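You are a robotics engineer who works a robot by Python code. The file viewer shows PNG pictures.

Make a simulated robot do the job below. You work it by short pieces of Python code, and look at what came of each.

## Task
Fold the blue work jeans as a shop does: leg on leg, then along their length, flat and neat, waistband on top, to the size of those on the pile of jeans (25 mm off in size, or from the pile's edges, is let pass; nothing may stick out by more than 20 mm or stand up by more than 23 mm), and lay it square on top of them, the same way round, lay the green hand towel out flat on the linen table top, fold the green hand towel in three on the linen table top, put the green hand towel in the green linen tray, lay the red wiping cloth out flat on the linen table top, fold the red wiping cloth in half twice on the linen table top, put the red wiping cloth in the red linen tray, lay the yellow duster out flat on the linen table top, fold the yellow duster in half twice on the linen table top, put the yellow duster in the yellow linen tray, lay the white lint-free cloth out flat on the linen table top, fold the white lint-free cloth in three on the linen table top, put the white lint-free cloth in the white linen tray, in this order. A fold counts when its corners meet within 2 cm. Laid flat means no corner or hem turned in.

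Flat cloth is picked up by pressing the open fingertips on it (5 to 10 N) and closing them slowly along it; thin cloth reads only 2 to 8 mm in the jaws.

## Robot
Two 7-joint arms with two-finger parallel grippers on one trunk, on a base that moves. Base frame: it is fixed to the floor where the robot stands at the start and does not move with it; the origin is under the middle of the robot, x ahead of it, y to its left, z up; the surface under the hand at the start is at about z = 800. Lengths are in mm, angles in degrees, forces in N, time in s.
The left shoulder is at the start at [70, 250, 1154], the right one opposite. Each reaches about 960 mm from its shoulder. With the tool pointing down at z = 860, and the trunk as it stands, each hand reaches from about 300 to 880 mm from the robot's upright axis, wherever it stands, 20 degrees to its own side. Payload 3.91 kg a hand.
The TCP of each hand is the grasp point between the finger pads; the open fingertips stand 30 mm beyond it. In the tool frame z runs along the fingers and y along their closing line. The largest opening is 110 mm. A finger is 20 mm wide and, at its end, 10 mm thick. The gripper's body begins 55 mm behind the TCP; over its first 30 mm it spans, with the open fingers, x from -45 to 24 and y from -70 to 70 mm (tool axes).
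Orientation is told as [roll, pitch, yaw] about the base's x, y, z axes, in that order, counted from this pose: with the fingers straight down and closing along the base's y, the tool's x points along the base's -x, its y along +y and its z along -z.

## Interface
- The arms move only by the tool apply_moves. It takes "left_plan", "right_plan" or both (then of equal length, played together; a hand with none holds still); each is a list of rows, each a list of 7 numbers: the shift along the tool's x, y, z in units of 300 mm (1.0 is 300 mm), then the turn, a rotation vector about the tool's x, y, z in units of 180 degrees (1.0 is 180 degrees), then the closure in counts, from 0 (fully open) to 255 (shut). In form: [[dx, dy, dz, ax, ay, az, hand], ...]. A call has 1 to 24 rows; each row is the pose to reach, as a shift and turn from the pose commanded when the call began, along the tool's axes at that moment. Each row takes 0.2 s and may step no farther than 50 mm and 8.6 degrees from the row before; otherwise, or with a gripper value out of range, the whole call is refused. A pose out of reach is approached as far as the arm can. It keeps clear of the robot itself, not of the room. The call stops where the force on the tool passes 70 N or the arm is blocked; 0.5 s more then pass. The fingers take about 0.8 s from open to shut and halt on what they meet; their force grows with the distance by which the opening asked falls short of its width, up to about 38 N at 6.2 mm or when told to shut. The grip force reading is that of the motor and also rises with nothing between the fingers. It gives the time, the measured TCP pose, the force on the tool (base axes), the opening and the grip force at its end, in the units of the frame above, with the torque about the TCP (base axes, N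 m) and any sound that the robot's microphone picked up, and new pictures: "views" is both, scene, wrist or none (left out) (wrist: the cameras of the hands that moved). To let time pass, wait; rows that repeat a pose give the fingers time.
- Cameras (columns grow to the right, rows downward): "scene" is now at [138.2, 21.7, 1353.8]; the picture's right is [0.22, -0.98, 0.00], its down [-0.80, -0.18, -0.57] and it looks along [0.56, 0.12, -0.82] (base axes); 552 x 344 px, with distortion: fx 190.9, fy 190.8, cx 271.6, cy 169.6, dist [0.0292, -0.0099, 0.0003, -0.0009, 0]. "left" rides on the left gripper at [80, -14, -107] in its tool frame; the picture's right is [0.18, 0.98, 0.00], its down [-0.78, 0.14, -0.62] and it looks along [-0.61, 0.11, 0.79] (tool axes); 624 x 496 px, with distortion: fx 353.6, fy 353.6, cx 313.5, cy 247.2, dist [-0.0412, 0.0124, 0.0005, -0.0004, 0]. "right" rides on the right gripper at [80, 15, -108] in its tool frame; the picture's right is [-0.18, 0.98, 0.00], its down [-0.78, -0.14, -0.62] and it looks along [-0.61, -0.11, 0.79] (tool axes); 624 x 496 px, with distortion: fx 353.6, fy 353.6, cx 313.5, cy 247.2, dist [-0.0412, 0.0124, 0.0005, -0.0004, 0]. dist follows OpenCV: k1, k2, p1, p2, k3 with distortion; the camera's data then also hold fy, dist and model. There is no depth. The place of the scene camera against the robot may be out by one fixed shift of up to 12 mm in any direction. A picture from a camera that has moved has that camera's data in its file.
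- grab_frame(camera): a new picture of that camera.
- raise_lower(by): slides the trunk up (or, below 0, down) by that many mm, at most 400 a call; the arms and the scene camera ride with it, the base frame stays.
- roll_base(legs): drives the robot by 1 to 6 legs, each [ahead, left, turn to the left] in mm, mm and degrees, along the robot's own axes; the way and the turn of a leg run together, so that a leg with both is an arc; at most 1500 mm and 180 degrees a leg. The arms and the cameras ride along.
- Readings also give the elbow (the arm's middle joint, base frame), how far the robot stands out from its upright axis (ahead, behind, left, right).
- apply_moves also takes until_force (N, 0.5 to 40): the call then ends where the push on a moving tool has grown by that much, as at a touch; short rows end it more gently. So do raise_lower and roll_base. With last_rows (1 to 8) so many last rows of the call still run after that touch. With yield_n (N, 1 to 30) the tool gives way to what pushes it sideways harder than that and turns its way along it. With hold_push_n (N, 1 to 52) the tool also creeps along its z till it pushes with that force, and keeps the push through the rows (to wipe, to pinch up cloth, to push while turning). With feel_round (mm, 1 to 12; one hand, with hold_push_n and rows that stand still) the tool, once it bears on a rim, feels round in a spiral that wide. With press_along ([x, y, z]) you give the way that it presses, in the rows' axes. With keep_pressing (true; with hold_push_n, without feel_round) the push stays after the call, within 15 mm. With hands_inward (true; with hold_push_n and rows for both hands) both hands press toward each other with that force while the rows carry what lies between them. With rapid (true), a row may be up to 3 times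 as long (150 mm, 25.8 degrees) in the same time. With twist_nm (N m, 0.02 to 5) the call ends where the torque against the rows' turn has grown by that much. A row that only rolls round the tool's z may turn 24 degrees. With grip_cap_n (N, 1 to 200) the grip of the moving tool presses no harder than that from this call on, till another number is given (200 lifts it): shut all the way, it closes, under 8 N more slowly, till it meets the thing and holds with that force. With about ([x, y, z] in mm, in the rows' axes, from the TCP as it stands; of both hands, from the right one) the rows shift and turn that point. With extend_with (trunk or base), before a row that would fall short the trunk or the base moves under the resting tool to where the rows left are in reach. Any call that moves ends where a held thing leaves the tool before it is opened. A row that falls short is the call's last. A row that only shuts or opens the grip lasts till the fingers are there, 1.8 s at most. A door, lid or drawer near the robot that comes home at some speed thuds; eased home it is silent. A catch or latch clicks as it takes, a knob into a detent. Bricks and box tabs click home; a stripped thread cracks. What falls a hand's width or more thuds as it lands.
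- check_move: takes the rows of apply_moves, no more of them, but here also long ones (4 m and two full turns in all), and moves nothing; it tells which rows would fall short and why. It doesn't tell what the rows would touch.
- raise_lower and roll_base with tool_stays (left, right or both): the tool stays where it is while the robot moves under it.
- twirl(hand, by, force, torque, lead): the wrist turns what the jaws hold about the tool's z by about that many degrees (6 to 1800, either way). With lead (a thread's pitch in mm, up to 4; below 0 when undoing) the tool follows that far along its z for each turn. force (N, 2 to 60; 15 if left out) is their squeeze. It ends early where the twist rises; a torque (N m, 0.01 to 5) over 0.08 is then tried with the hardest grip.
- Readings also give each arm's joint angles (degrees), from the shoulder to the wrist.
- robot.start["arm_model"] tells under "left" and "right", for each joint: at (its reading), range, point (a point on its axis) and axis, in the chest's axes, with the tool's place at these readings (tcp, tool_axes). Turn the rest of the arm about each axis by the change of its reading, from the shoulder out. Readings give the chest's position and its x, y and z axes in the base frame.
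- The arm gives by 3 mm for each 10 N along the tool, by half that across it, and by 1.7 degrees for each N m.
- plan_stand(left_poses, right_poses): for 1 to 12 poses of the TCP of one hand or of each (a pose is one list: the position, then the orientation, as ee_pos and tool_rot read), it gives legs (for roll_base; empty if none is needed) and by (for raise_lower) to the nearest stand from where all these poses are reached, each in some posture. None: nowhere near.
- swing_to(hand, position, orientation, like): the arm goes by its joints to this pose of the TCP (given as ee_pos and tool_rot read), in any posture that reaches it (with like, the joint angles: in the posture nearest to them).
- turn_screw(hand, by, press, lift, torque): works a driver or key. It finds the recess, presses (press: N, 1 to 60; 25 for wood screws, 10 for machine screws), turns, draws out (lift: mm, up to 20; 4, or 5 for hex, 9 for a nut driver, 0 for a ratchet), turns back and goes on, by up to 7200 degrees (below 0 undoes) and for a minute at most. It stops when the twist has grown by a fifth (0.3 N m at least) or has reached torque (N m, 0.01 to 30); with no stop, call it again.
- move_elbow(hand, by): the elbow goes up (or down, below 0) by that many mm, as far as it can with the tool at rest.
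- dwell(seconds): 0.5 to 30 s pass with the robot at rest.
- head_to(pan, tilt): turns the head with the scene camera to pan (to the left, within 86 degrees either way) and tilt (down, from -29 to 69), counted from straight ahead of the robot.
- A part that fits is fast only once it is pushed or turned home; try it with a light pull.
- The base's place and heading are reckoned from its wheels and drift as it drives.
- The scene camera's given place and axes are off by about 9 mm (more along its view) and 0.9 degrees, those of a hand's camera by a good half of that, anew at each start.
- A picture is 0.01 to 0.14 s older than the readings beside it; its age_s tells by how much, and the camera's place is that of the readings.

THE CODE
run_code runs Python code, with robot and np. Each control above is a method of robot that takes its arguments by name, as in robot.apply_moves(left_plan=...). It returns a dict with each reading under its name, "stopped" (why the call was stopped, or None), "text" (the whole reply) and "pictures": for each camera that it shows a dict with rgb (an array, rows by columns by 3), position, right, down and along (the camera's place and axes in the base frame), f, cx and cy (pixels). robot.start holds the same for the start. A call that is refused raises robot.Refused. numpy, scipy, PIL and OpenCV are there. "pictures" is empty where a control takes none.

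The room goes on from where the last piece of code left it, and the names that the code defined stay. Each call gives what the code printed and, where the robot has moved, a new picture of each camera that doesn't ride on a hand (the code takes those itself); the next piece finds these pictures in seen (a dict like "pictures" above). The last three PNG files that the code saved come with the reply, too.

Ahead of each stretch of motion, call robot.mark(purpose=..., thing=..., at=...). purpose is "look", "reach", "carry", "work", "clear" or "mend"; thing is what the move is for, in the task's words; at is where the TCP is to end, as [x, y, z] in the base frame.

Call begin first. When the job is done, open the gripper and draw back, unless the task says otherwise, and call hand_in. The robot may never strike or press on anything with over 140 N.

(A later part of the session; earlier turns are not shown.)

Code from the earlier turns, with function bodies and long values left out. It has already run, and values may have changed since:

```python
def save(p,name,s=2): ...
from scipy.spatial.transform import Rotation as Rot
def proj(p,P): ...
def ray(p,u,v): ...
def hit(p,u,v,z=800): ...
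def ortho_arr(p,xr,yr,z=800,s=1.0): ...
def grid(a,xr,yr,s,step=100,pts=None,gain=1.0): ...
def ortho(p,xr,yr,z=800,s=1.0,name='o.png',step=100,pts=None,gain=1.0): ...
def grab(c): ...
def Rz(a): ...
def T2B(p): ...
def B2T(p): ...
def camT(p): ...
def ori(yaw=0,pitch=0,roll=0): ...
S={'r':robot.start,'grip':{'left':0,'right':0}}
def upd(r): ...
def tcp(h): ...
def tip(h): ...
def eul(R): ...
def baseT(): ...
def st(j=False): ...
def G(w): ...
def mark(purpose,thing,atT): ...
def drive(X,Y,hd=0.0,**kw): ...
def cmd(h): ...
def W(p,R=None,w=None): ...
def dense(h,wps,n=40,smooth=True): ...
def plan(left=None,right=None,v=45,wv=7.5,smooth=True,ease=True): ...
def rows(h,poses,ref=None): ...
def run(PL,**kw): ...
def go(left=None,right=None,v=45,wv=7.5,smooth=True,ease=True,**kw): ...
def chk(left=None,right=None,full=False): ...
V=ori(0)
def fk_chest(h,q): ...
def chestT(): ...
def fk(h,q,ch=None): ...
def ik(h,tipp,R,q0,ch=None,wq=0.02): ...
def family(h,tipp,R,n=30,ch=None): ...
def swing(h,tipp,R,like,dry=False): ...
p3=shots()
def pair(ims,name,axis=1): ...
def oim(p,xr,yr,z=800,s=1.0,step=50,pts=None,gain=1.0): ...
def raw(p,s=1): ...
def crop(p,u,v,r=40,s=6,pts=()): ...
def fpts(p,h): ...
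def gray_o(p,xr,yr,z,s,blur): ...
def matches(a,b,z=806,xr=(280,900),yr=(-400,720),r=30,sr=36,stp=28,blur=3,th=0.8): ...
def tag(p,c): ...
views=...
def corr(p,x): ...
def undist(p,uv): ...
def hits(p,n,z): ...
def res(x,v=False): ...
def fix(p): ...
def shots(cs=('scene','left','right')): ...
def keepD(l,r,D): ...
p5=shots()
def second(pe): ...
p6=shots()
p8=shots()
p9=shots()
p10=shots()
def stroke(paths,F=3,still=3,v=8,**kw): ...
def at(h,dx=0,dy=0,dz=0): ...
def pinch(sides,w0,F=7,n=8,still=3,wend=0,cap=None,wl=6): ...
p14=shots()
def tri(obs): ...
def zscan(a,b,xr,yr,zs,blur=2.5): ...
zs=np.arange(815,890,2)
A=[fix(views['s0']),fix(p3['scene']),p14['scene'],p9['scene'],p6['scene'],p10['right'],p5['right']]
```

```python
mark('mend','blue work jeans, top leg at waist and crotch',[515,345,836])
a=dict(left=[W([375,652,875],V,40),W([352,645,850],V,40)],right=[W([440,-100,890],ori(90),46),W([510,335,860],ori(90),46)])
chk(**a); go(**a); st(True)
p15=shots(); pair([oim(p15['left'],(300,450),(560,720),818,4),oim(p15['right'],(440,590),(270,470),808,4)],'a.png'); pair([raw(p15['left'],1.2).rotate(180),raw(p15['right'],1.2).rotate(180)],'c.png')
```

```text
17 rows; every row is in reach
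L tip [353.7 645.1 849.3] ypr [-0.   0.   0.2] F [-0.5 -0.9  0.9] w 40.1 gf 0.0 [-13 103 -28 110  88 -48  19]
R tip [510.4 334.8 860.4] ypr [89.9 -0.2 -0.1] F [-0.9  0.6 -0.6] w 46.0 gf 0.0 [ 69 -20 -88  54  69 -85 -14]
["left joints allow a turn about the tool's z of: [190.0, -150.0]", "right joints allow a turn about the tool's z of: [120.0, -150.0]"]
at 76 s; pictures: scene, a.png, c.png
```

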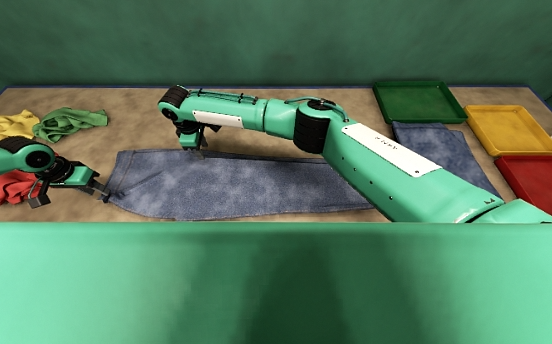

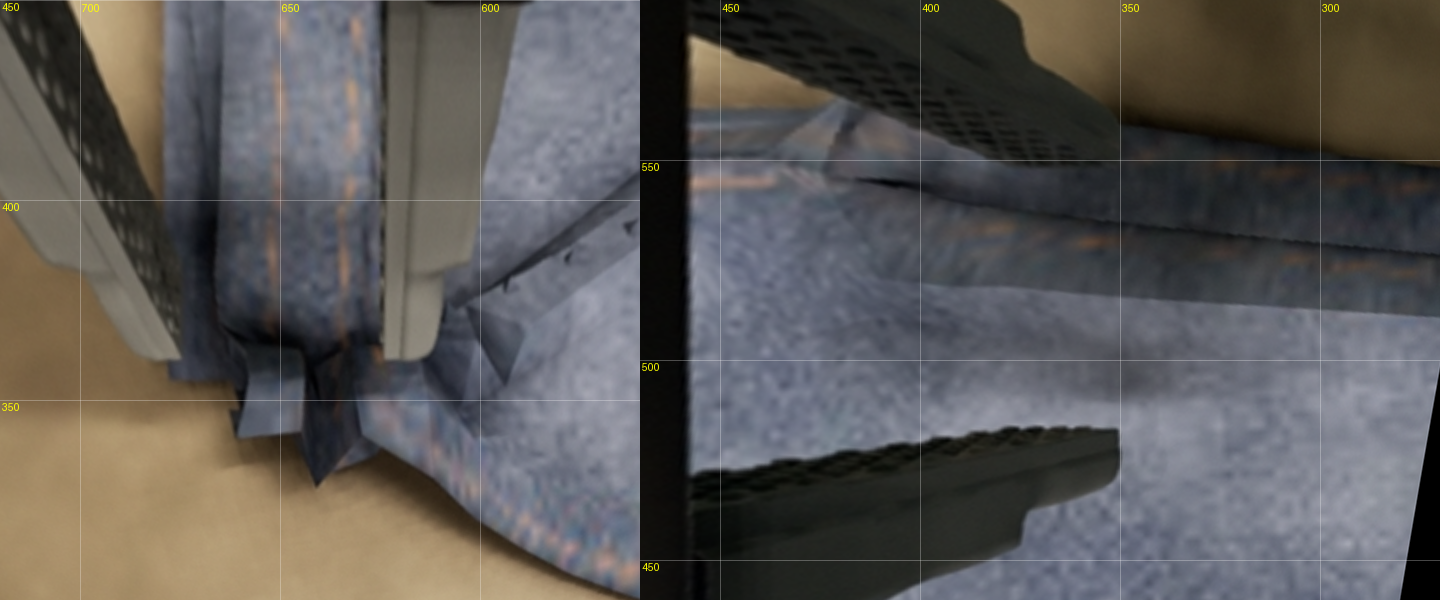

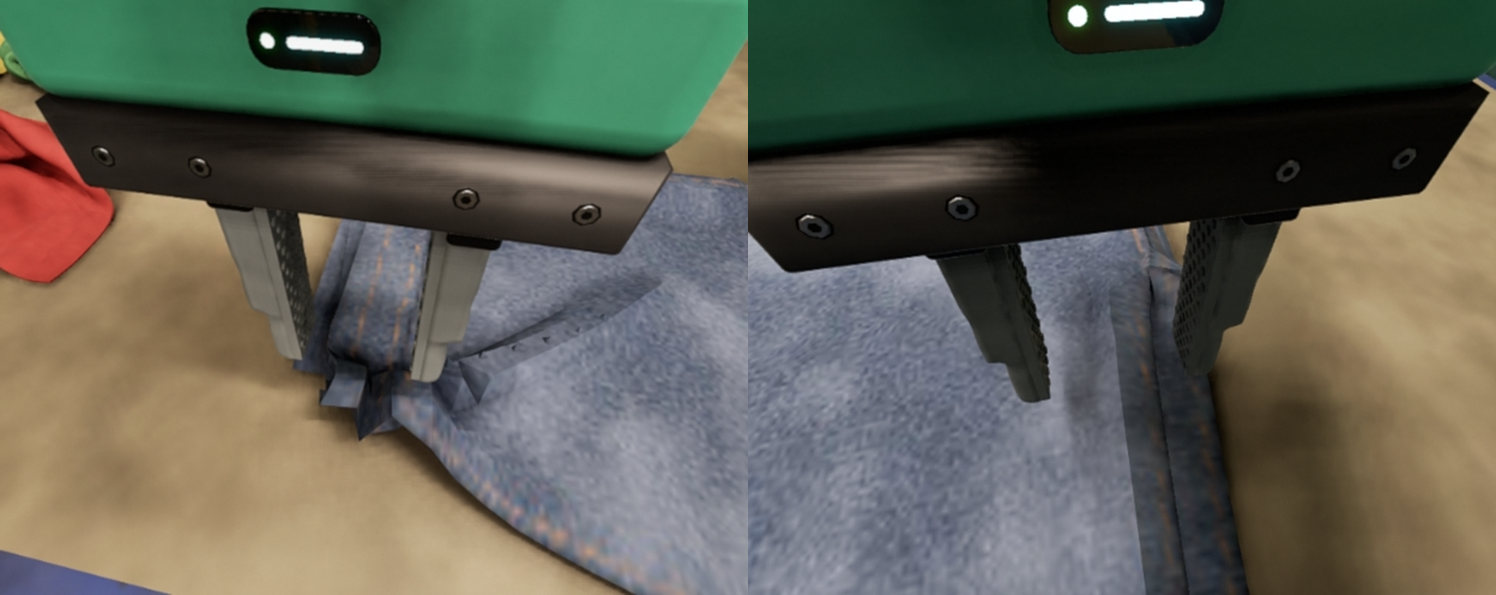

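```python
go(left=[W([350,643,828],V,44),W([350,643,812])],right=[W([522,335,826],ori(90),40),W([522,335,806.5])],v=20); st()
pinch({'right':[-1,0,0]},40,F=2.5,cap=10,still=2,n=6)
pinch({'left':None},44,F=None,cap=8,still=0,n=4); st()
l=at('left'); r_=at('right')
go(left=[W(l+[14,4,22]),W(l+[28,12,22]),W(l+[22,16,3])],right=[W(r_+[4,0,9]),W(r_+[18,0,12]),W(r_+[22,0,4])],v=12); st()
p15=shots(); pair([oim(p15['left'],(300,450),(560,720),812,4),oim(p15['right'],(440,590),(270,470),808,4)],'a.png'); ortho(p15['scene'],(230,750),(-450,800),808,1.2,'b.png')
```

```text
SHORT right [-2.29353893  0.19378622 24.5       ]
L tip [348.2 643.1 818.4] ypr [ 0.1  0.1 -0.2] F [-0.6 -0.3  0.2] w 44.1 gf 0.1 
R tip [519.7 335.1 831. ] ypr [89.9  0.1  0. ] F [0.6 0.4 0.3] w 39.6 gf 0.1 
["right hand out of reach, approached as far as the arm can: row 3 (row 3: the arm would meet the robot's body; short by 15.0 mm and 0.0 degrees)", "left joints allow a turn about the tool's z of: [190.0, -150.0]", "right joints allow a turn about the tool's z of: [30.0, -150.0]"]
L tip [349.1 642.4 819.3] ypr [-0.   0.  -0.2] F [ 0.7 -0.8 -0.2] w 3.3 gf 9.5 
R tip [501.7 334.8 829.5] ypr [90.   0.2  0. ] F [-0.1 -0.3  0.1] w 0.0 gf 29.8 
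["left joints allow a turn about the tool's z of: [190.0, -150.0]"]
L tip [372.4 659.  822.8] ypr [ 0.   0.1 -0.3] F [ 0.4 -0.6 -0.1] w 3.3 gf 9.5 
R tip [523.5 336.2 833.4] ypr [90.   0.2  0. ] F [0.6 0.8 0.3] w 0.0 gf 29.6 
["left joints allow a turn about the tool's z of: [180.0, -150.0]", "right joints allow a turn about the tool's z of: [0.0, -150.0]"]
at 88 s; pictures: scene, a.png, b.png
```

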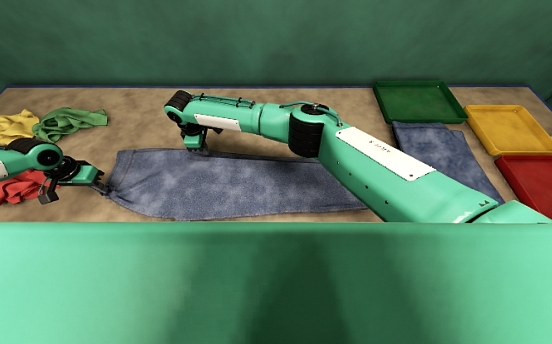

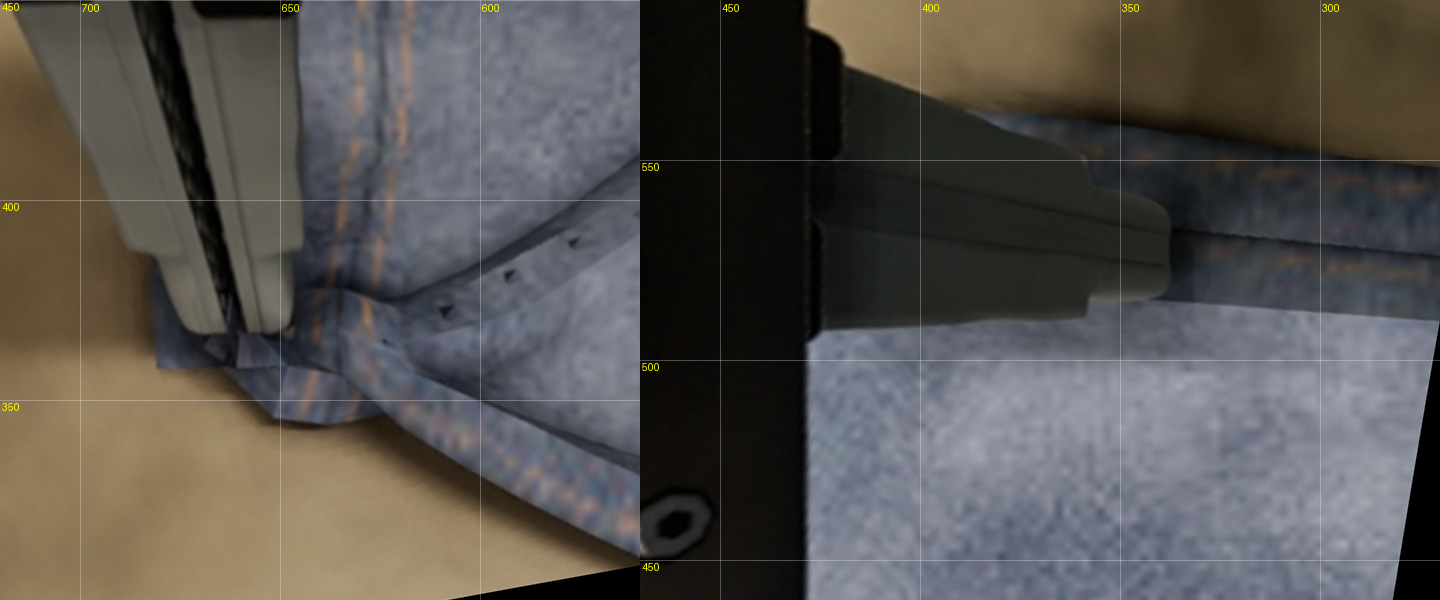

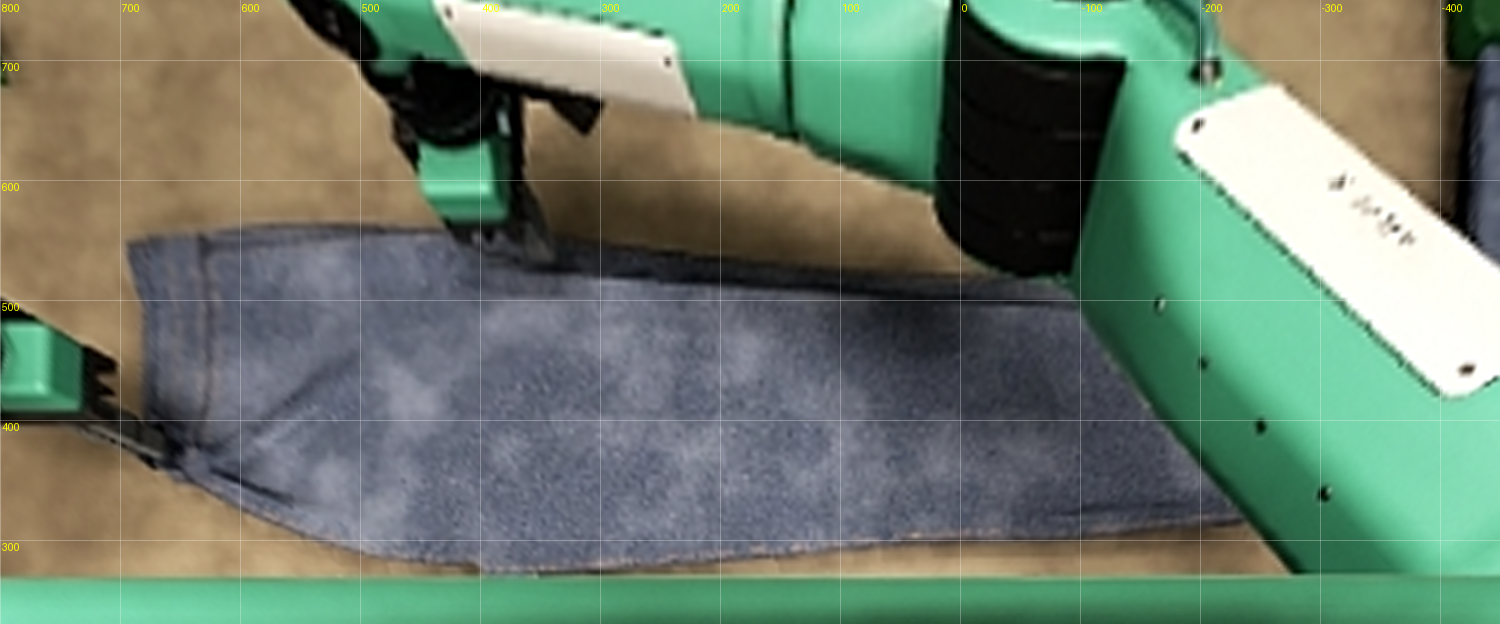

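```python
class Short(Exception): pass
def run(PL,**kw):
    n=len(next(iter(PL.values()))); k=int(np.ceil(n/24)); b=np.linspace(0,n,k+1).round().astype(int)
    for i in range(k):
        a={h+'_plan':rows(h,PL[h][b[i]:b[i+1]]) for h in PL}
        r=upd(robot.apply_moves(**a,**kw))
        for h in PL: S['grip'][h]=PL[h][b[i+1]-1][2]
        if 'out of reach' in r['text']:
            st(True); raise Short(r['text'].split('\n')[-3:])
        if r['stopped']:
            print('STOP',r['stopped'])
            if 'until_force' not in kw: st(); raise Short(r['stopped'])
            break
    return r
go(left=[W([378,672,820]),W([377,676,815])],right=[W([522,325,850]),W([515,300,875])],v=15)
go(left=[W([377,676,815],None,20)],ease=False)
go(left=[W([377,672,845],None,20),W([378,600,845],None,4),W([376,585,811],None,4)],right=[W([500,150,900],ori(70),40),W([470,-50,910],ori(40),50),W([440,-200,910],ori(10),60)])
go(left=[W([372,620,811]),W([370,695,811])],v=10); st()
go(left=[W([372,695,835]),W([440,560,880],ori(0))]); st()
p16=shots(); pair([oim(p16['left'],(280,580),(430,720),810,2.4),oim(p16['right'],(280,580),(-400,-110),808,2.4)],'a.png'); ortho(p16['scene'],(230,750),(-450,800),808,1.2,'b.png')
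```

```text
L tip [369.8 694.8 812.1] ypr [ 0.1  0.  -0.1] F [-0.5 -0.5  0.2] w 4.3 gf 0.0 
R tip [ 441.7 -201.8  909.8] ypr [10.3 -0.3  0.1] F [ 0.4 -0.5  0.3] w 59.6 gf 0.1 
["left joints allow a turn about the tool's z of: [180.0, -160.0]"]
L tip [439.3 559.8 879.3] ypr [-0.5 -0.   0.1] F [-0.1 -0.6  0.8] w 4.3 gf 0.1 
R tip [ 441.5 -201.9  910. ] ypr [10.3 -0.3  0.1] F [-0.4  0.5  0.8] w 59.6 gf 0.1 
["left joints allow a turn about the tool's z of: [200.0, -140.0]"]
at 99 s; pictures: scene, a.png, b.png
```

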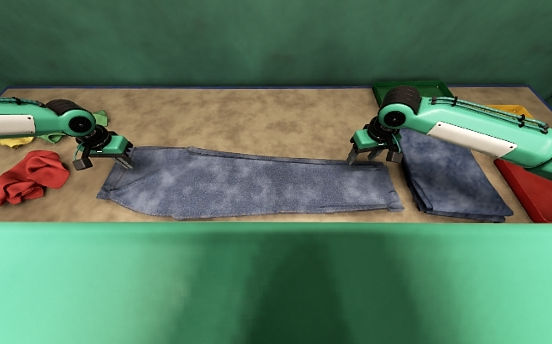

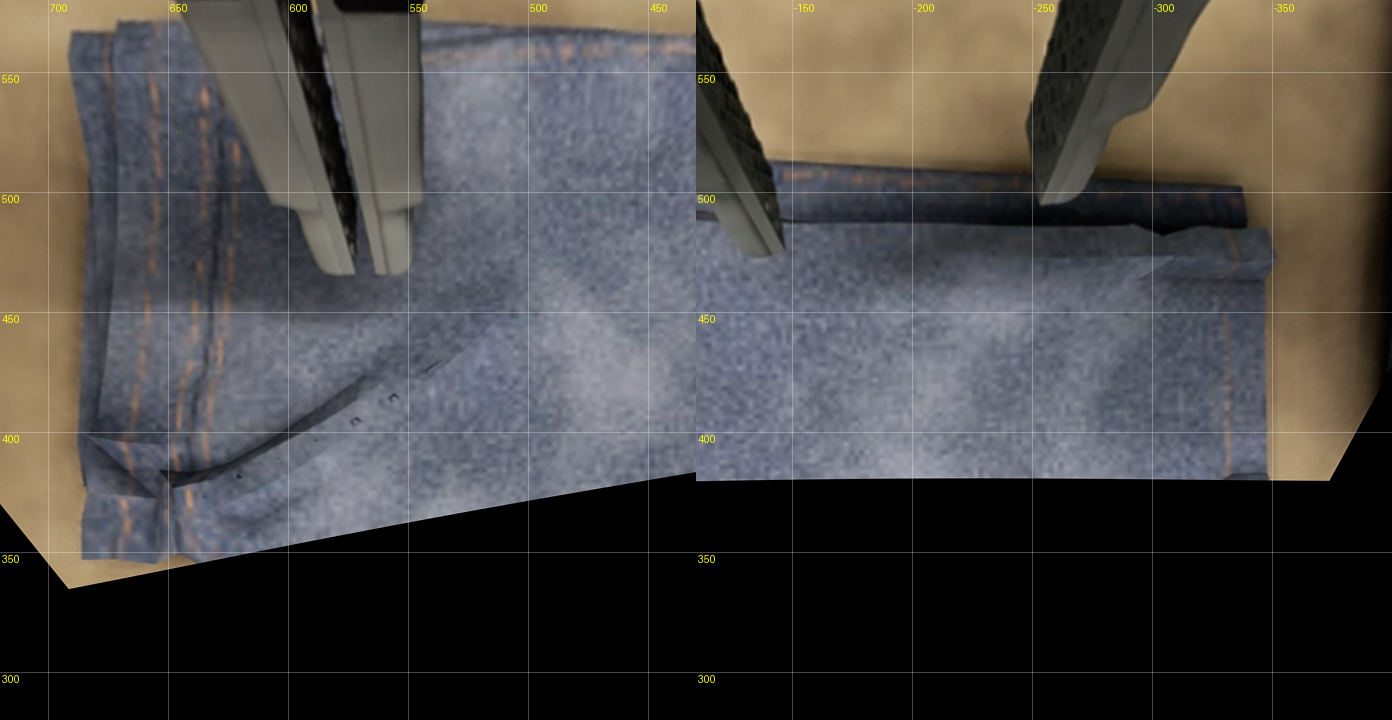

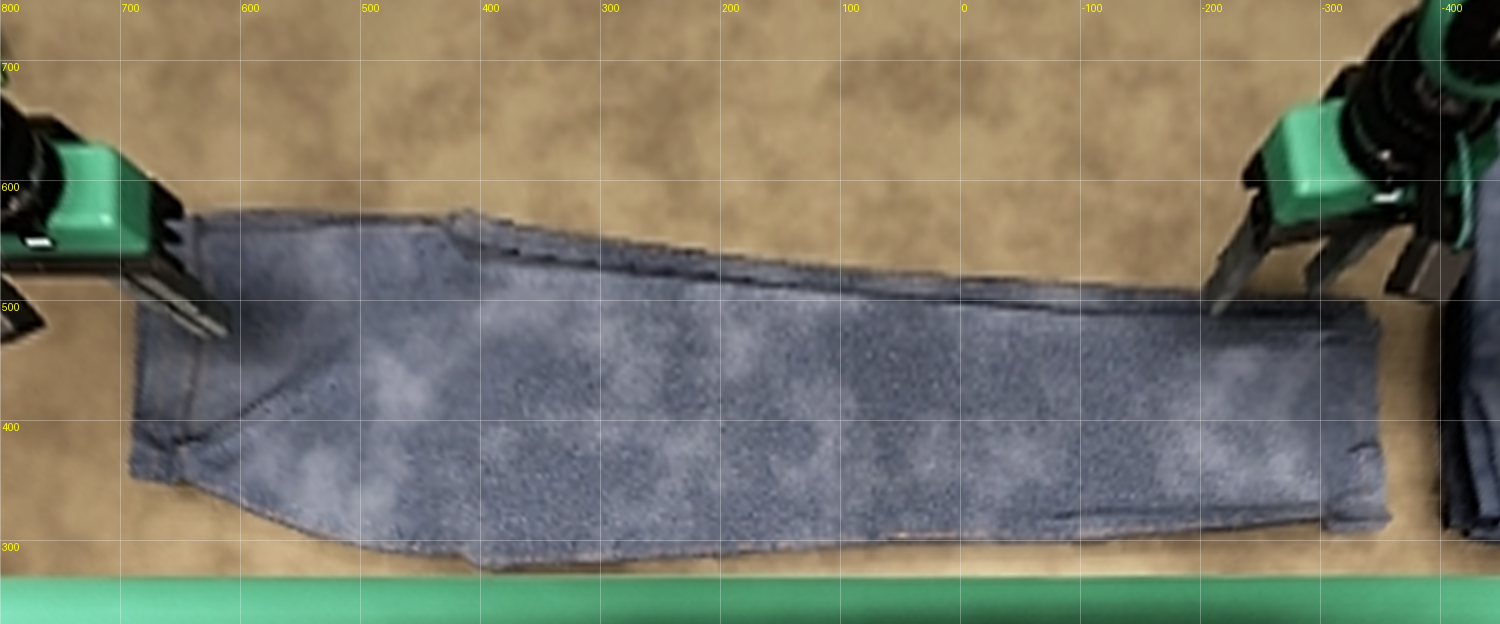

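```python
a=dict(left=[W([500,420,885],ori(-55),30),W([522,345,850],ori(-90),40)])
chk(left=a['left']+[W([522,345,803])]); go(**a); st(True)
p17=shots(('left',)); oim(p17['left'],(440,600),(250,450),808,4).save('a.png')
```

```text
14 rows; left hand would fall short: row 13, 14 (row 13: joint 1, 2 at its end (1 is at the shoulder); short by 32.0 mm and 3.0 degrees; another posture of the arm reaches the last pose; with extend_with the robot looks for a place from which the rows are in reach)
L tip [522.4 350.5 857.6] ypr [-86.7  -0.3  -0.1] F [-0.7 -0.1 -0.4] w 39.9 gf 0.0 [-66 147  27 106 102 -38 -32]
R tip [ 443.1 -202.8  909.2] ypr [10.3 -0.3  0.1] F [ 0.2 -0.2  0.1] w 59.6 gf 0.1 [ 61  60 -76 123  72 -88  51]
['left hand out of reach, approached as far as the arm can: row 13 (row 13: joint 1, 2 at its end (1 is at the shoulder); short by 9.0 mm and 3.0 degrees)', "left joints allow a turn about the tool's z of: [140.0, -200.0]"]
Traceback (most recent call last):
  File "code31", line 3, in <module>
    chk(left=a['left']+[W([522,345,803])]); go(**a); st(True)
                                            ~~^^^^^
  File "code6", line 59, in go
    return run(plan(left,right,v,wv,smooth,ease),**kw)
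  File "code30", line 10, in run
    st(True); raise Short(r['text'].split('\n')[-3:])
              ^^^^^^^^^^^^^^^^^^^^^^^^^^^^^^^^^^^^^^^
Short: ['chest position: [-27.7, 66.4, 1244.3]', 'chest axes: [[0.9815, 0.1915, -0.0038], [-0.1915, 0.9815, 0.0004], [0.0038, 0.0003, 1.0]]', 'head pan, tilt: [0.0, 60.0]']
at 102 s; pictures: scene
```

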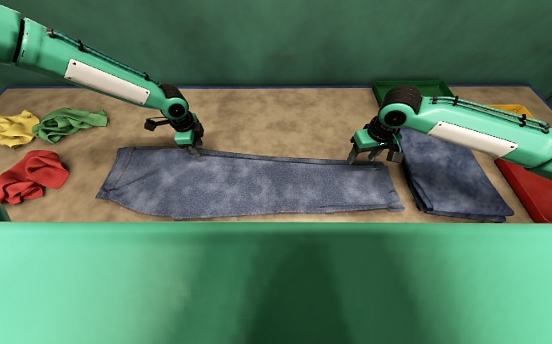

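```python
def check(PL):
    n=len(next(iter(PL.values()))); idx=np.unique(np.linspace(0,n-1,min(n,24)).round().astype(int))
    return robot.check_move(**{h+'_plan':rows(h,[PL[h][i] for i in idx]) for h in PL})['text']
def go(left=None,right=None,v=45,wv=7.5,smooth=True,ease=True,nocheck=False,**kw):
    PL=plan(left,right,v,wv,smooth,ease)
    if not nocheck:
        t=check(PL)
        if 'every row is in reach' not in t: raise Short('NOT MOVED: '+t)
    return run(PL,**kw)
family('left',[522,345,900],ori(-90),25)
chk(left=[W([500,400,930])])
swing('left',[522,345,900],ori(-90),[65,55,-70,108,75,-80,100],dry=True)
```

```text
[-62 145  29 108 105 -43 -37] elbow [ 354.  539. 1387.]
[  32   35  -29  108   50 -115  -52] elbow [244. 543. 975.]
[  32   35  -29  108   50 -115  -52] elbow [244. 543. 975.]
[  42   45  -45  108   61 -105  -44] elbow [ 257.  590. 1035.]
[  43   46  -47  108 -118  104  136] elbow [ 259.  594. 1042.]
[  45   47  -49  108   63 -102  -43] elbow [ 261.  600. 1052.]
[  79   54  -95  108 -101   79  145] elbow [ 297.  630. 1195.]
[  95   51 -116  108  -94   68  146] elbow [ 316.  619. 1260.]
4 rows; every row is in reach
[ 70.  54. -84. 108.  76. -84. -36.] 0.022942775056090634
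[[ 519.  349.  890.]
 [ 526.  512.  965.]
 [ 480.  625. 1003.]
 [ 425.  678.  991.]
 [ 395.  669.  946.]
 [ 403.  611.  900.]
 [ 439.  523.  879.]
 [ 483.  427.  891.]
 [ 522.  345.  930.]]
at 102 s; pictures: scene
```

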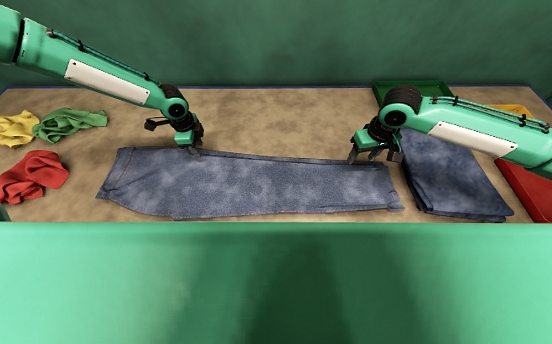

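```python
go(left=[W([495,410,910]),W([430,600,940])]); st(True)
swing('left',[522,345,880],ori(-90),[55,52,-65,108,70,-95,-40],dry=True)
swing('left',[522,345,880],ori(-90),[55,52,-65,108,70,-95,-40]); st(True)
p17=shots(('left',)); oim(p17['left'],(440,600),(250,450),808,4).save('a.png')
```

```text
L tip [428.4 601.2 940.5] ypr [-86.7  -0.4  -0.2] F [-1.2  0.1  0.4] w 39.9 gf 0.1 [-26 105   2 110  96 -62 -65]
R tip [ 443.5 -200.7  909.6] ypr [10.3 -0.3  0.1] F [-0.   0.8 -0.7] w 59.6 gf 0.1 [ 61  60 -76 123  72 -88  51]
["left joints allow a turn about the tool's z of: [100.0, -270.0]"]
[ 54.  51. -65. 106.  68. -92. -40.] 0.0004988848195559998
[[426. 599. 972.]
 [408. 613. 954.]
 [400. 608. 931.]
 [402. 585. 906.]
 [416. 549. 886.]
 [438. 503. 875.]
 [465. 451. 876.]
 [494. 397. 887.]
 [522. 345. 910.]]
L tip [521.6 344.6 879.2] ypr [-89.8  -0.2  -0.2] F [-0.7 -0.5  0.3] w 39.9 gf 0.1 [ 53  51 -64 107  68 -93 -39]
R tip [ 443.2 -201.   909.7] ypr [10.3 -0.5  0.1] F [ 0.2 -0.9  0.5] w 59.6 gf 0.0 [ 62  60 -76 123  72 -88  51]
at 108 s; pictures: scene, a.png
```

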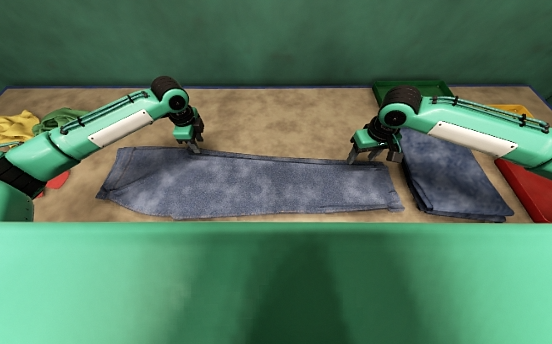

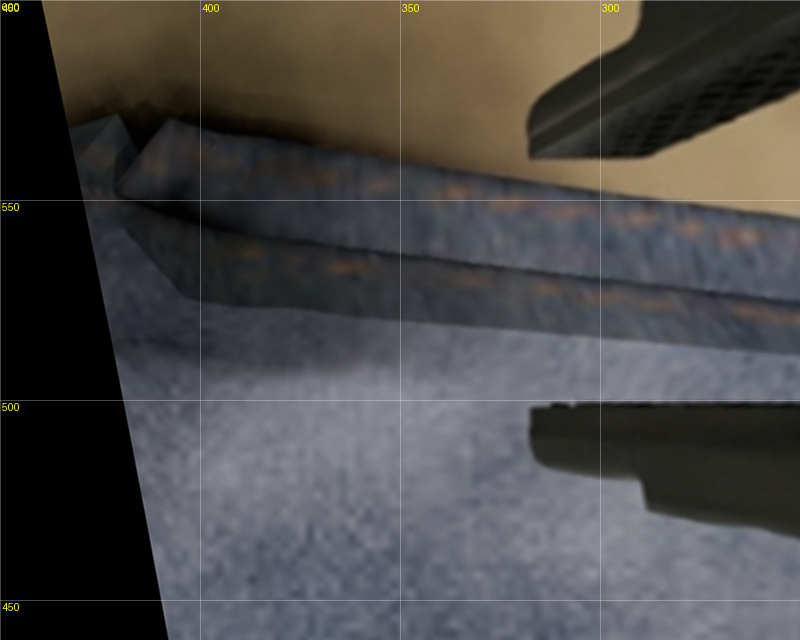

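```python
go(left=[W([526,345,828]),W([526,345,806.5])],v=22); st()
pinch({'left':[-1,0,0]},40,F=2.5,cap=10,still=2,n=6); st()
l=at('left')
if S['r']['left_gripper_width']>3:
    go(left=[W(l+[4,0,9]),W(l+[18,0,12]),W(l+[22,0,4])],v=12); st()
p18=shots(('left','scene')); raw(p18['left'],1.2).rotate(180).save('a.png'); ortho(p18['scene'],(230,750),(-450,800),808,1.2,'b.png')
```

```text
L tip [525.9 345.4 807.6] ypr [-89.8  -0.2  -0.2] F [-0.1 -0.5  0.7] w 39.9 gf 0.1 
R tip [ 443.2 -201.2  909.7] ypr [10.4 -0.3  0.1] F [ 0.   0.  -1.2] w 59.6 gf 0.0 
["left joints allow a turn about the tool's z of: [130.0, -240.0]"]
L tip [508.2 346.1 808.9] ypr [-89.9   0.2   0. ] F [-0.2 -1.2  3.8] w 6.0 gf 8.1 
R tip [ 443.3 -202.4  909.5] ypr [10.4 -0.3  0.1] F [-0.7 -0.5  0. ] w 59.6 gf 0.0 
["left joints allow a turn about the tool's z of: [130.0, -240.0]"]
L tip [532.3 345.  811.9] ypr [-89.7  -0.1   0. ] F [-0.4 -0.   3.4] w 3.8 gf 11.9 
R tip [ 443.2 -202.4  909.6] ypr [10.4 -0.3  0.1] F [-0.4  0.7  0.5] w 59.6 gf 0.0 
["left joints allow a turn about the tool's z of: [130.0, -240.0]"]
at 114 s; pictures: scene, a.png, b.png
```

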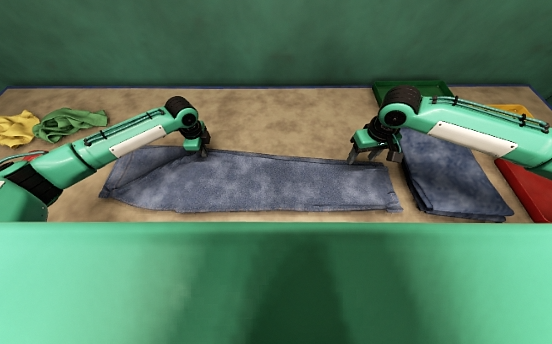

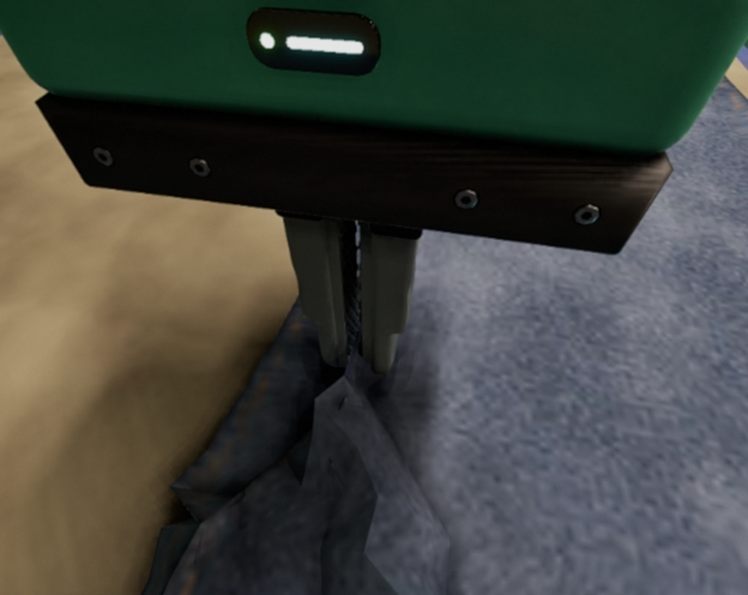

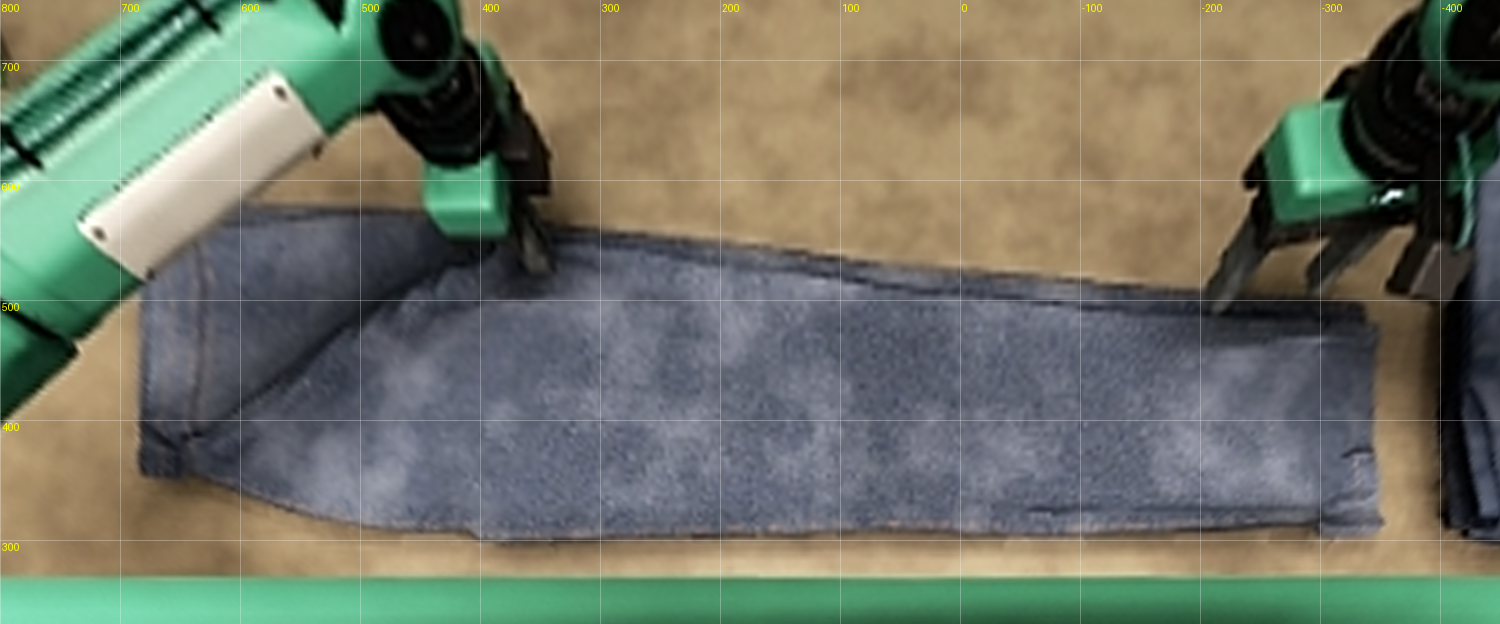

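```python
l=at('left')
go(left=[W(l+[6,0,1],None,18),W(l+[12,0,3],None,34)],v=12,ease=False)
go(left=[W(l+[12,0,30],None,34),W([470,440,900],ori(-60),4)]); st()
p19=shots(('left','scene')); raw(p19['left'],1.4).rotate(180).save('a.png'); ortho(p19['scene'],(230,750),(-450,800),808,1.2,'b.png')
```

```text
L tip [471.  441.2 902.3] ypr [-60.2   0.    0. ] F [-0.1  0.5  0.1] w 13.1 gf 0.1 
R tip [ 443.4 -202.   909.6] ypr [10.4 -0.3  0.1] F [-0.   0.5  0.4] w 59.6 gf 0.1 
["left joints allow a turn about the tool's z of: [150.0, -190.0]"]
at 117 s; pictures: scene, a.png, b.png
```

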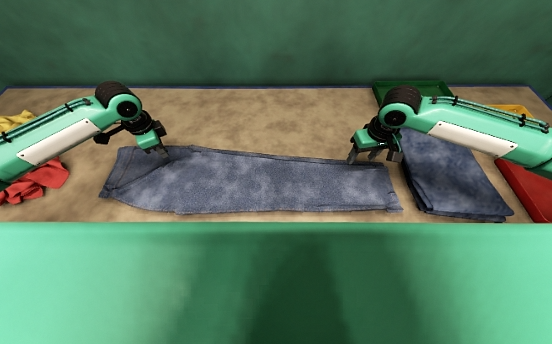

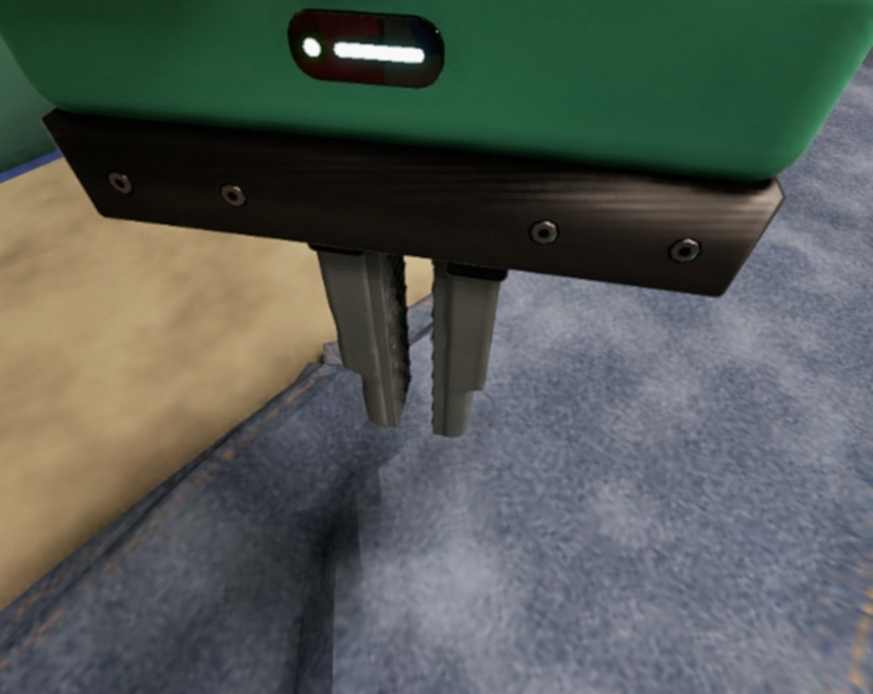

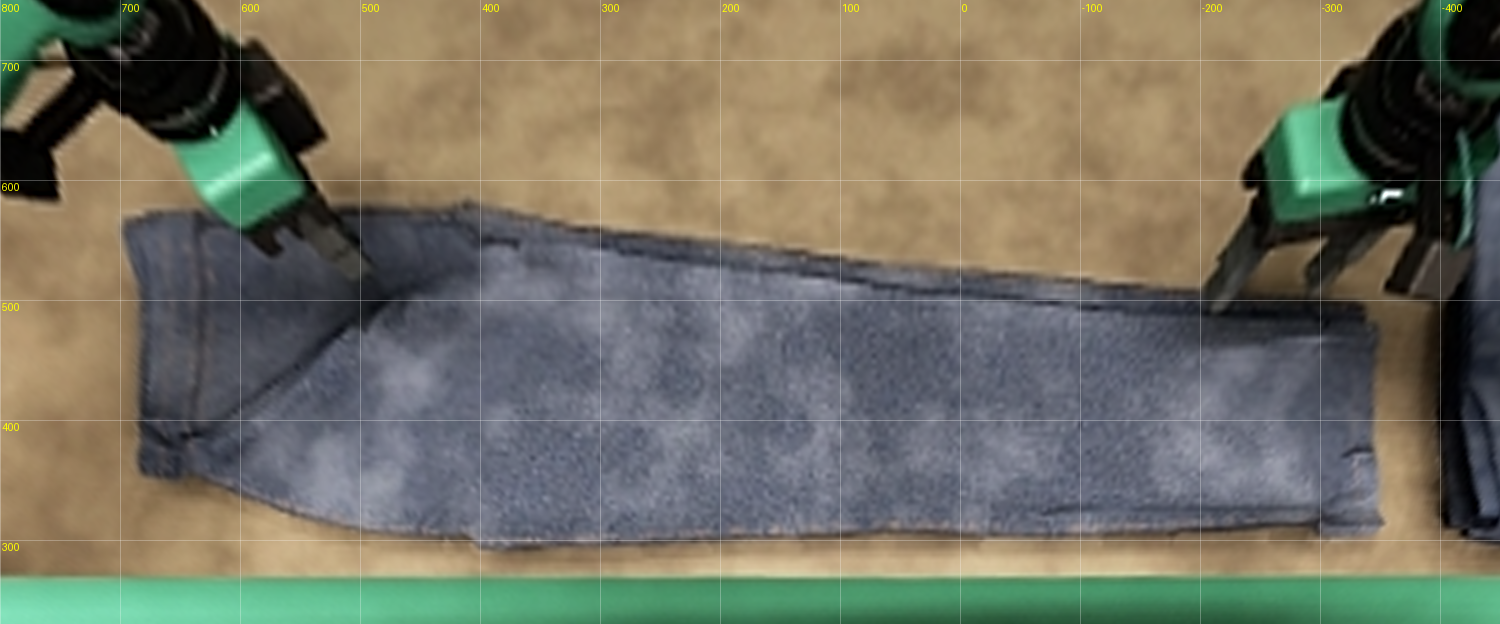

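```python
go(left=[W([425,490,850],ori(-45),20),W([415,500,810.5])],v=35)
go(left=[W([470,550,810.5]),W([535,595,811])],v=16); st()
go(left=[W([538,597,835]),W([500,660,900],ori(-10))],right=[W([430,-260,900],ori(5),60),W([400,-345,890],ori(0),60)]); st(True)
p20=shots(); pair([oim(p20['left'],(340,620),(450,750),810,2.4),oim(p20['right'],(280,560),(-520,-220),808,2.4)],'a.png'); ortho(p20['scene'],(230,750),(-450,800),808,1.2,'b.png')
```

```text
L tip [534.3 595.  811.6] ypr [-45.1  -0.1  -0.2] F [-0.9 -1.6  0.7] w 19.6 gf 0.0 
R tip [ 443.7 -202.1  910.1] ypr [10.4 -0.3  0.1] F [-0.  -0.7 -0.3] w 59.6 gf 0.1 
["left joints allow a turn about the tool's z of: [140.0, -200.0]"]
L tip [501.5 659.3 899.6] ypr [-10.1  -0.1   0.4] F [ 1.   0.3 -0.5] w 19.4 gf 0.0 [ 42  76 -51  90  79 -82   1]
R tip [ 398.  -344.   890.1] ypr [-0.   0.3 -0.2] F [-0.3 -0.1 -0.4] w 59.6 gf 0.1 [ 54  81 -74 122  75 -77  42]
["left joints allow a turn about the tool's z of: [170.0, -170.0]", "right joints allow a turn about the tool's z of: [130.0, -210.0]"]
at 123 s; pictures: scene, a.png, b.png
```

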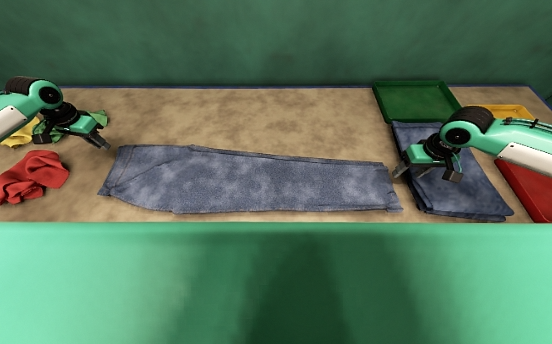

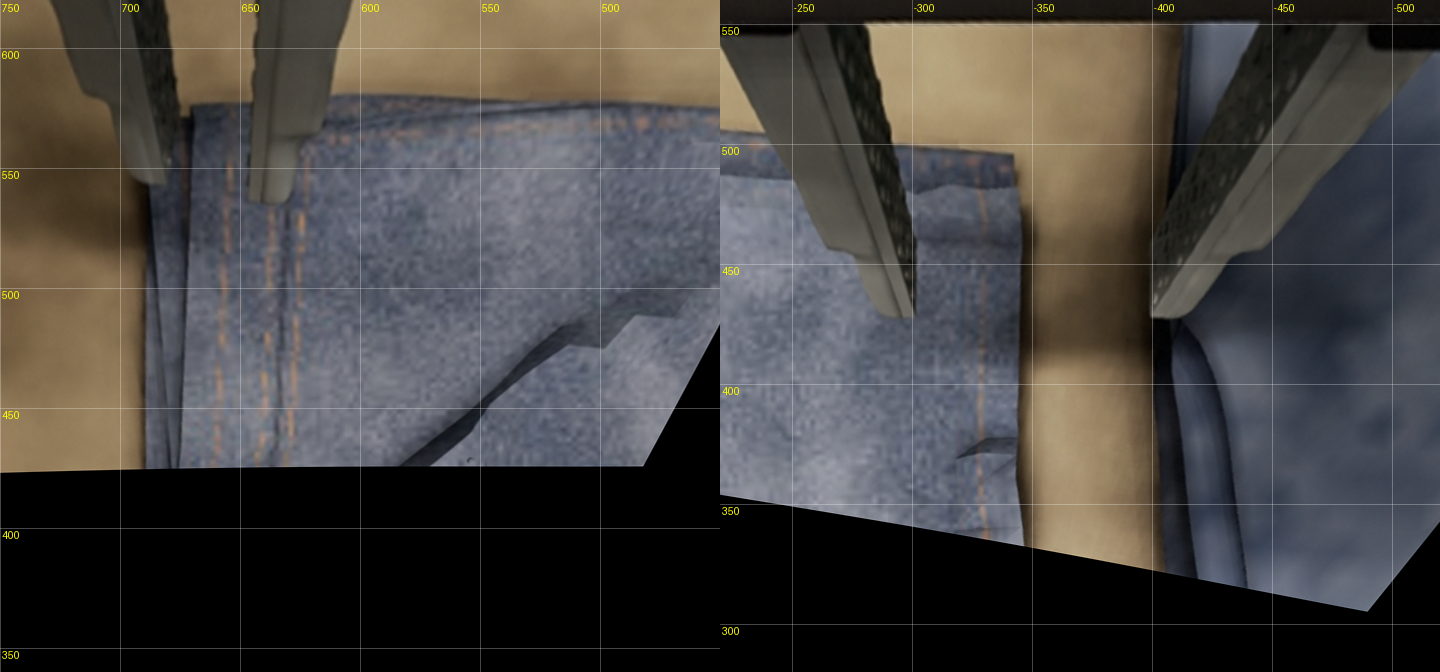

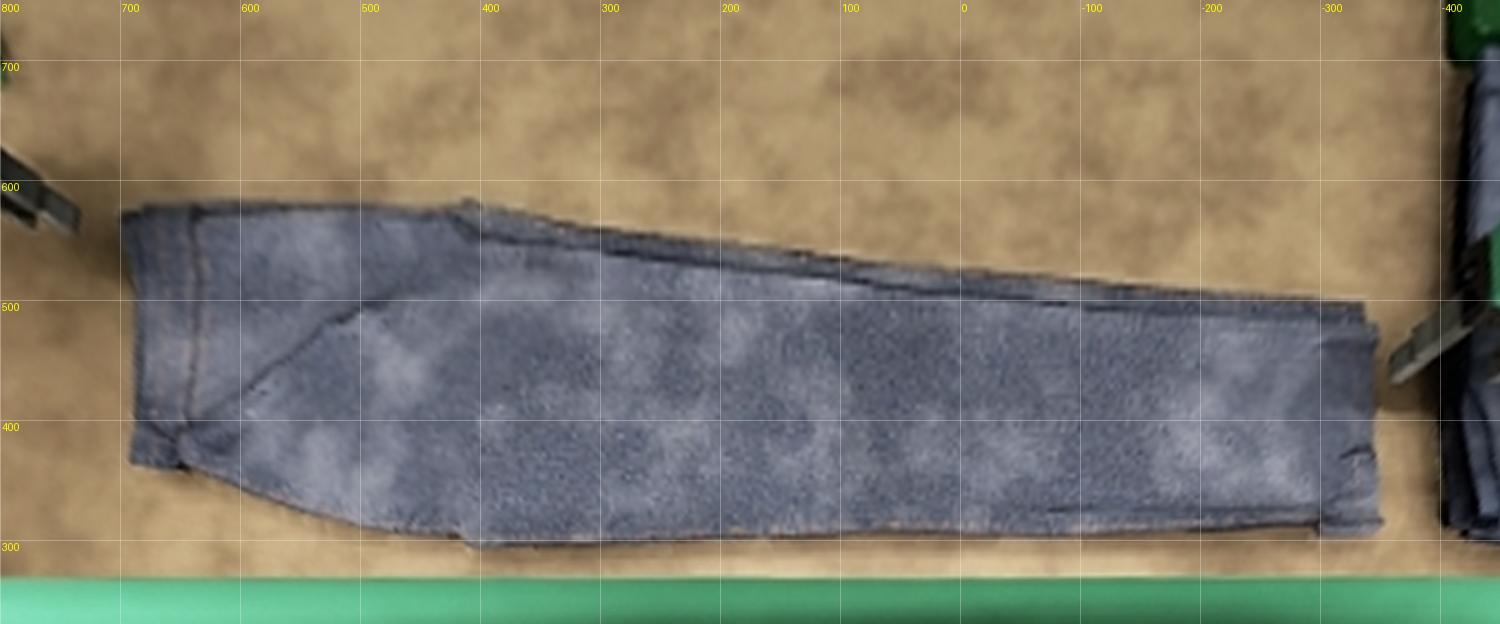

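```python
def scoop_pose(Pin,n,w,rho,yaw):
    "Pin: contact edge of the pressing finger; n: unit vector from it toward the free finger; returns tip, R"
    n=np.array([n[0],n[1],0.]); n/=np.linalg.norm(n)
    ax=np.cross([0,0,1.],n)           # turning about ax lowers the side n
    Rr=Rot.from_rotvec(ax*np.radians(rho)).as_matrix()
    return np.array(Pin,float)+Rr@n*w/2, Rr@ori(yaw)
def scoop(spec,F=5,cap=15,n=8,still=2):
    "spec: hand -> (n,w0,rho0,rho1,yaw,wl); the pressing finger stays where it is"
    PL={}
    for h,(nn,w0,r0,r1,yaw,wl) in spec.items():
        t0,_=scoop_pose([0,0,0],nn,w0,r0,yaw); Pin=at(h)-t0; L=[]
        for i in [0]*still+list(range(1,n+1))+[n]:
            w=w0*(1-i/n); f=min(1,(w0-w)/(w0-wl))
            t,R=scoop_pose(Pin,nn,max(w,wl),r0+(r1-r0)*f,yaw); L.append((t-30*R[:,2],R,G(w)))
        PL[h]=L
    kw={'grip_cap_n':cap}
    if F: kw['hold_push_n']=F
    return run(PL,**kw)
t,R=scoop_pose([400,-301,806.5],[0,-1],54,5,0); print(t,eul(R))
arc=[W([400,-298,850],ori(0,0,8)),W([400,-230,940],ori(0,0,0)),W([400,-60,995],ori(0,0,-10)),W([400,120,940],ori(0,0,-20)),W([400,205,860],ori(0,0,-25)),W([400,220,822],ori(0,0,-25))]
chk(right=[W(t,R,54)]+arc)
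mark('reach','blue work jeans, hems',[400,-328,835])
go(right=[W(t+[0,0,25],R,54),W(t,R,54)],v=30); st()
scoop({'right':([0,-1],54,5,10,0,12)},F=5,cap=15); st()
p21=shots(('right',)); raw(p21['right'],1.5).rotate(180).save('a.png')
```

```text
[ 400.         -327.89725685  804.14679495] [0. 0. 5.]
19 rows; every row is in reach
L tip [501.4 659.3 900. ] ypr [-10.2   0.    0.4] F [-0.2  0.4  0.7] w 19.4 gf 0.0 
R tip [ 400.5 -326.9  804.2] ypr [-0.4 -0.1  5.2] F [ 0.8 -1.6  1.3] w 54.0 gf 0.2 
["right joints allow a turn about the tool's z of: [130.0, -210.0]"]
L tip [501.4 659.7 899.6] ypr [-10.2   0.    0.4] F [-0.2  0.4  0.4] w 19.4 gf 0.1 
R tip [ 400.9 -306.1  808.2] ypr [ 0.  -0.1  9.9] F [-0.5  0.3  7.2] w 7.9 gf 12.2 
["right joints allow a turn about the tool's z of: [130.0, -210.0]"]
at 128 s; pictures: scene, a.png
```

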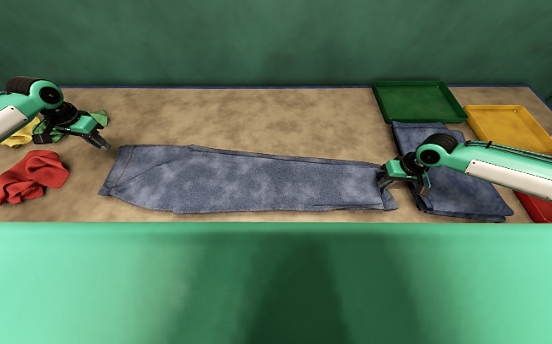

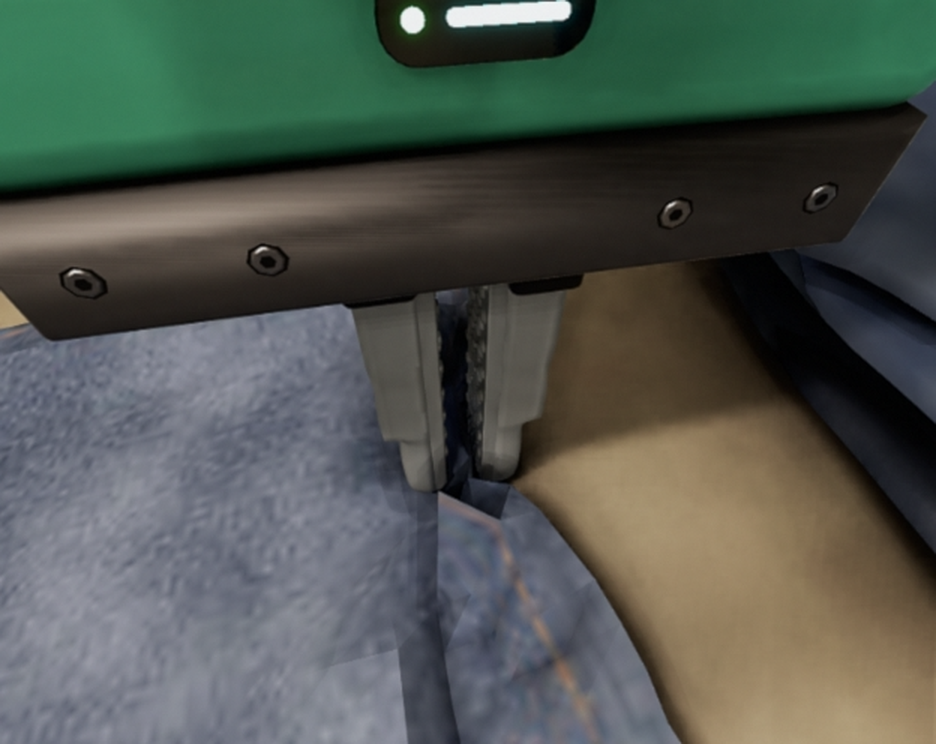

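```python
mark('work','blue work jeans, hems folded in',[400,220,850])
go(right=[W([400,-300,835],ori(0,0,9)),W([400,-285,868],ori(0,0,6))],v=20); st()
p22=shots(('right','scene')); pair([raw(p22['right'],1.3).rotate(180),raw(p22['scene'],4).crop((1250,500,1850,950))],'a.png')
```

```text
L tip [501.5 659.4 900. ] ypr [-10.2   0.    0.4] F [-0.5  0.2 -0.6] w 19.4 gf 0.1 
R tip [ 400.1 -285.2  865.3] ypr [0.1 0.2 6.2] F [-0.7  0.7 -0.7] w 5.8 gf 16.3 
["right joints allow a turn about the tool's z of: [120.0, -220.0]"]
at 130 s; pictures: scene, a.png
```

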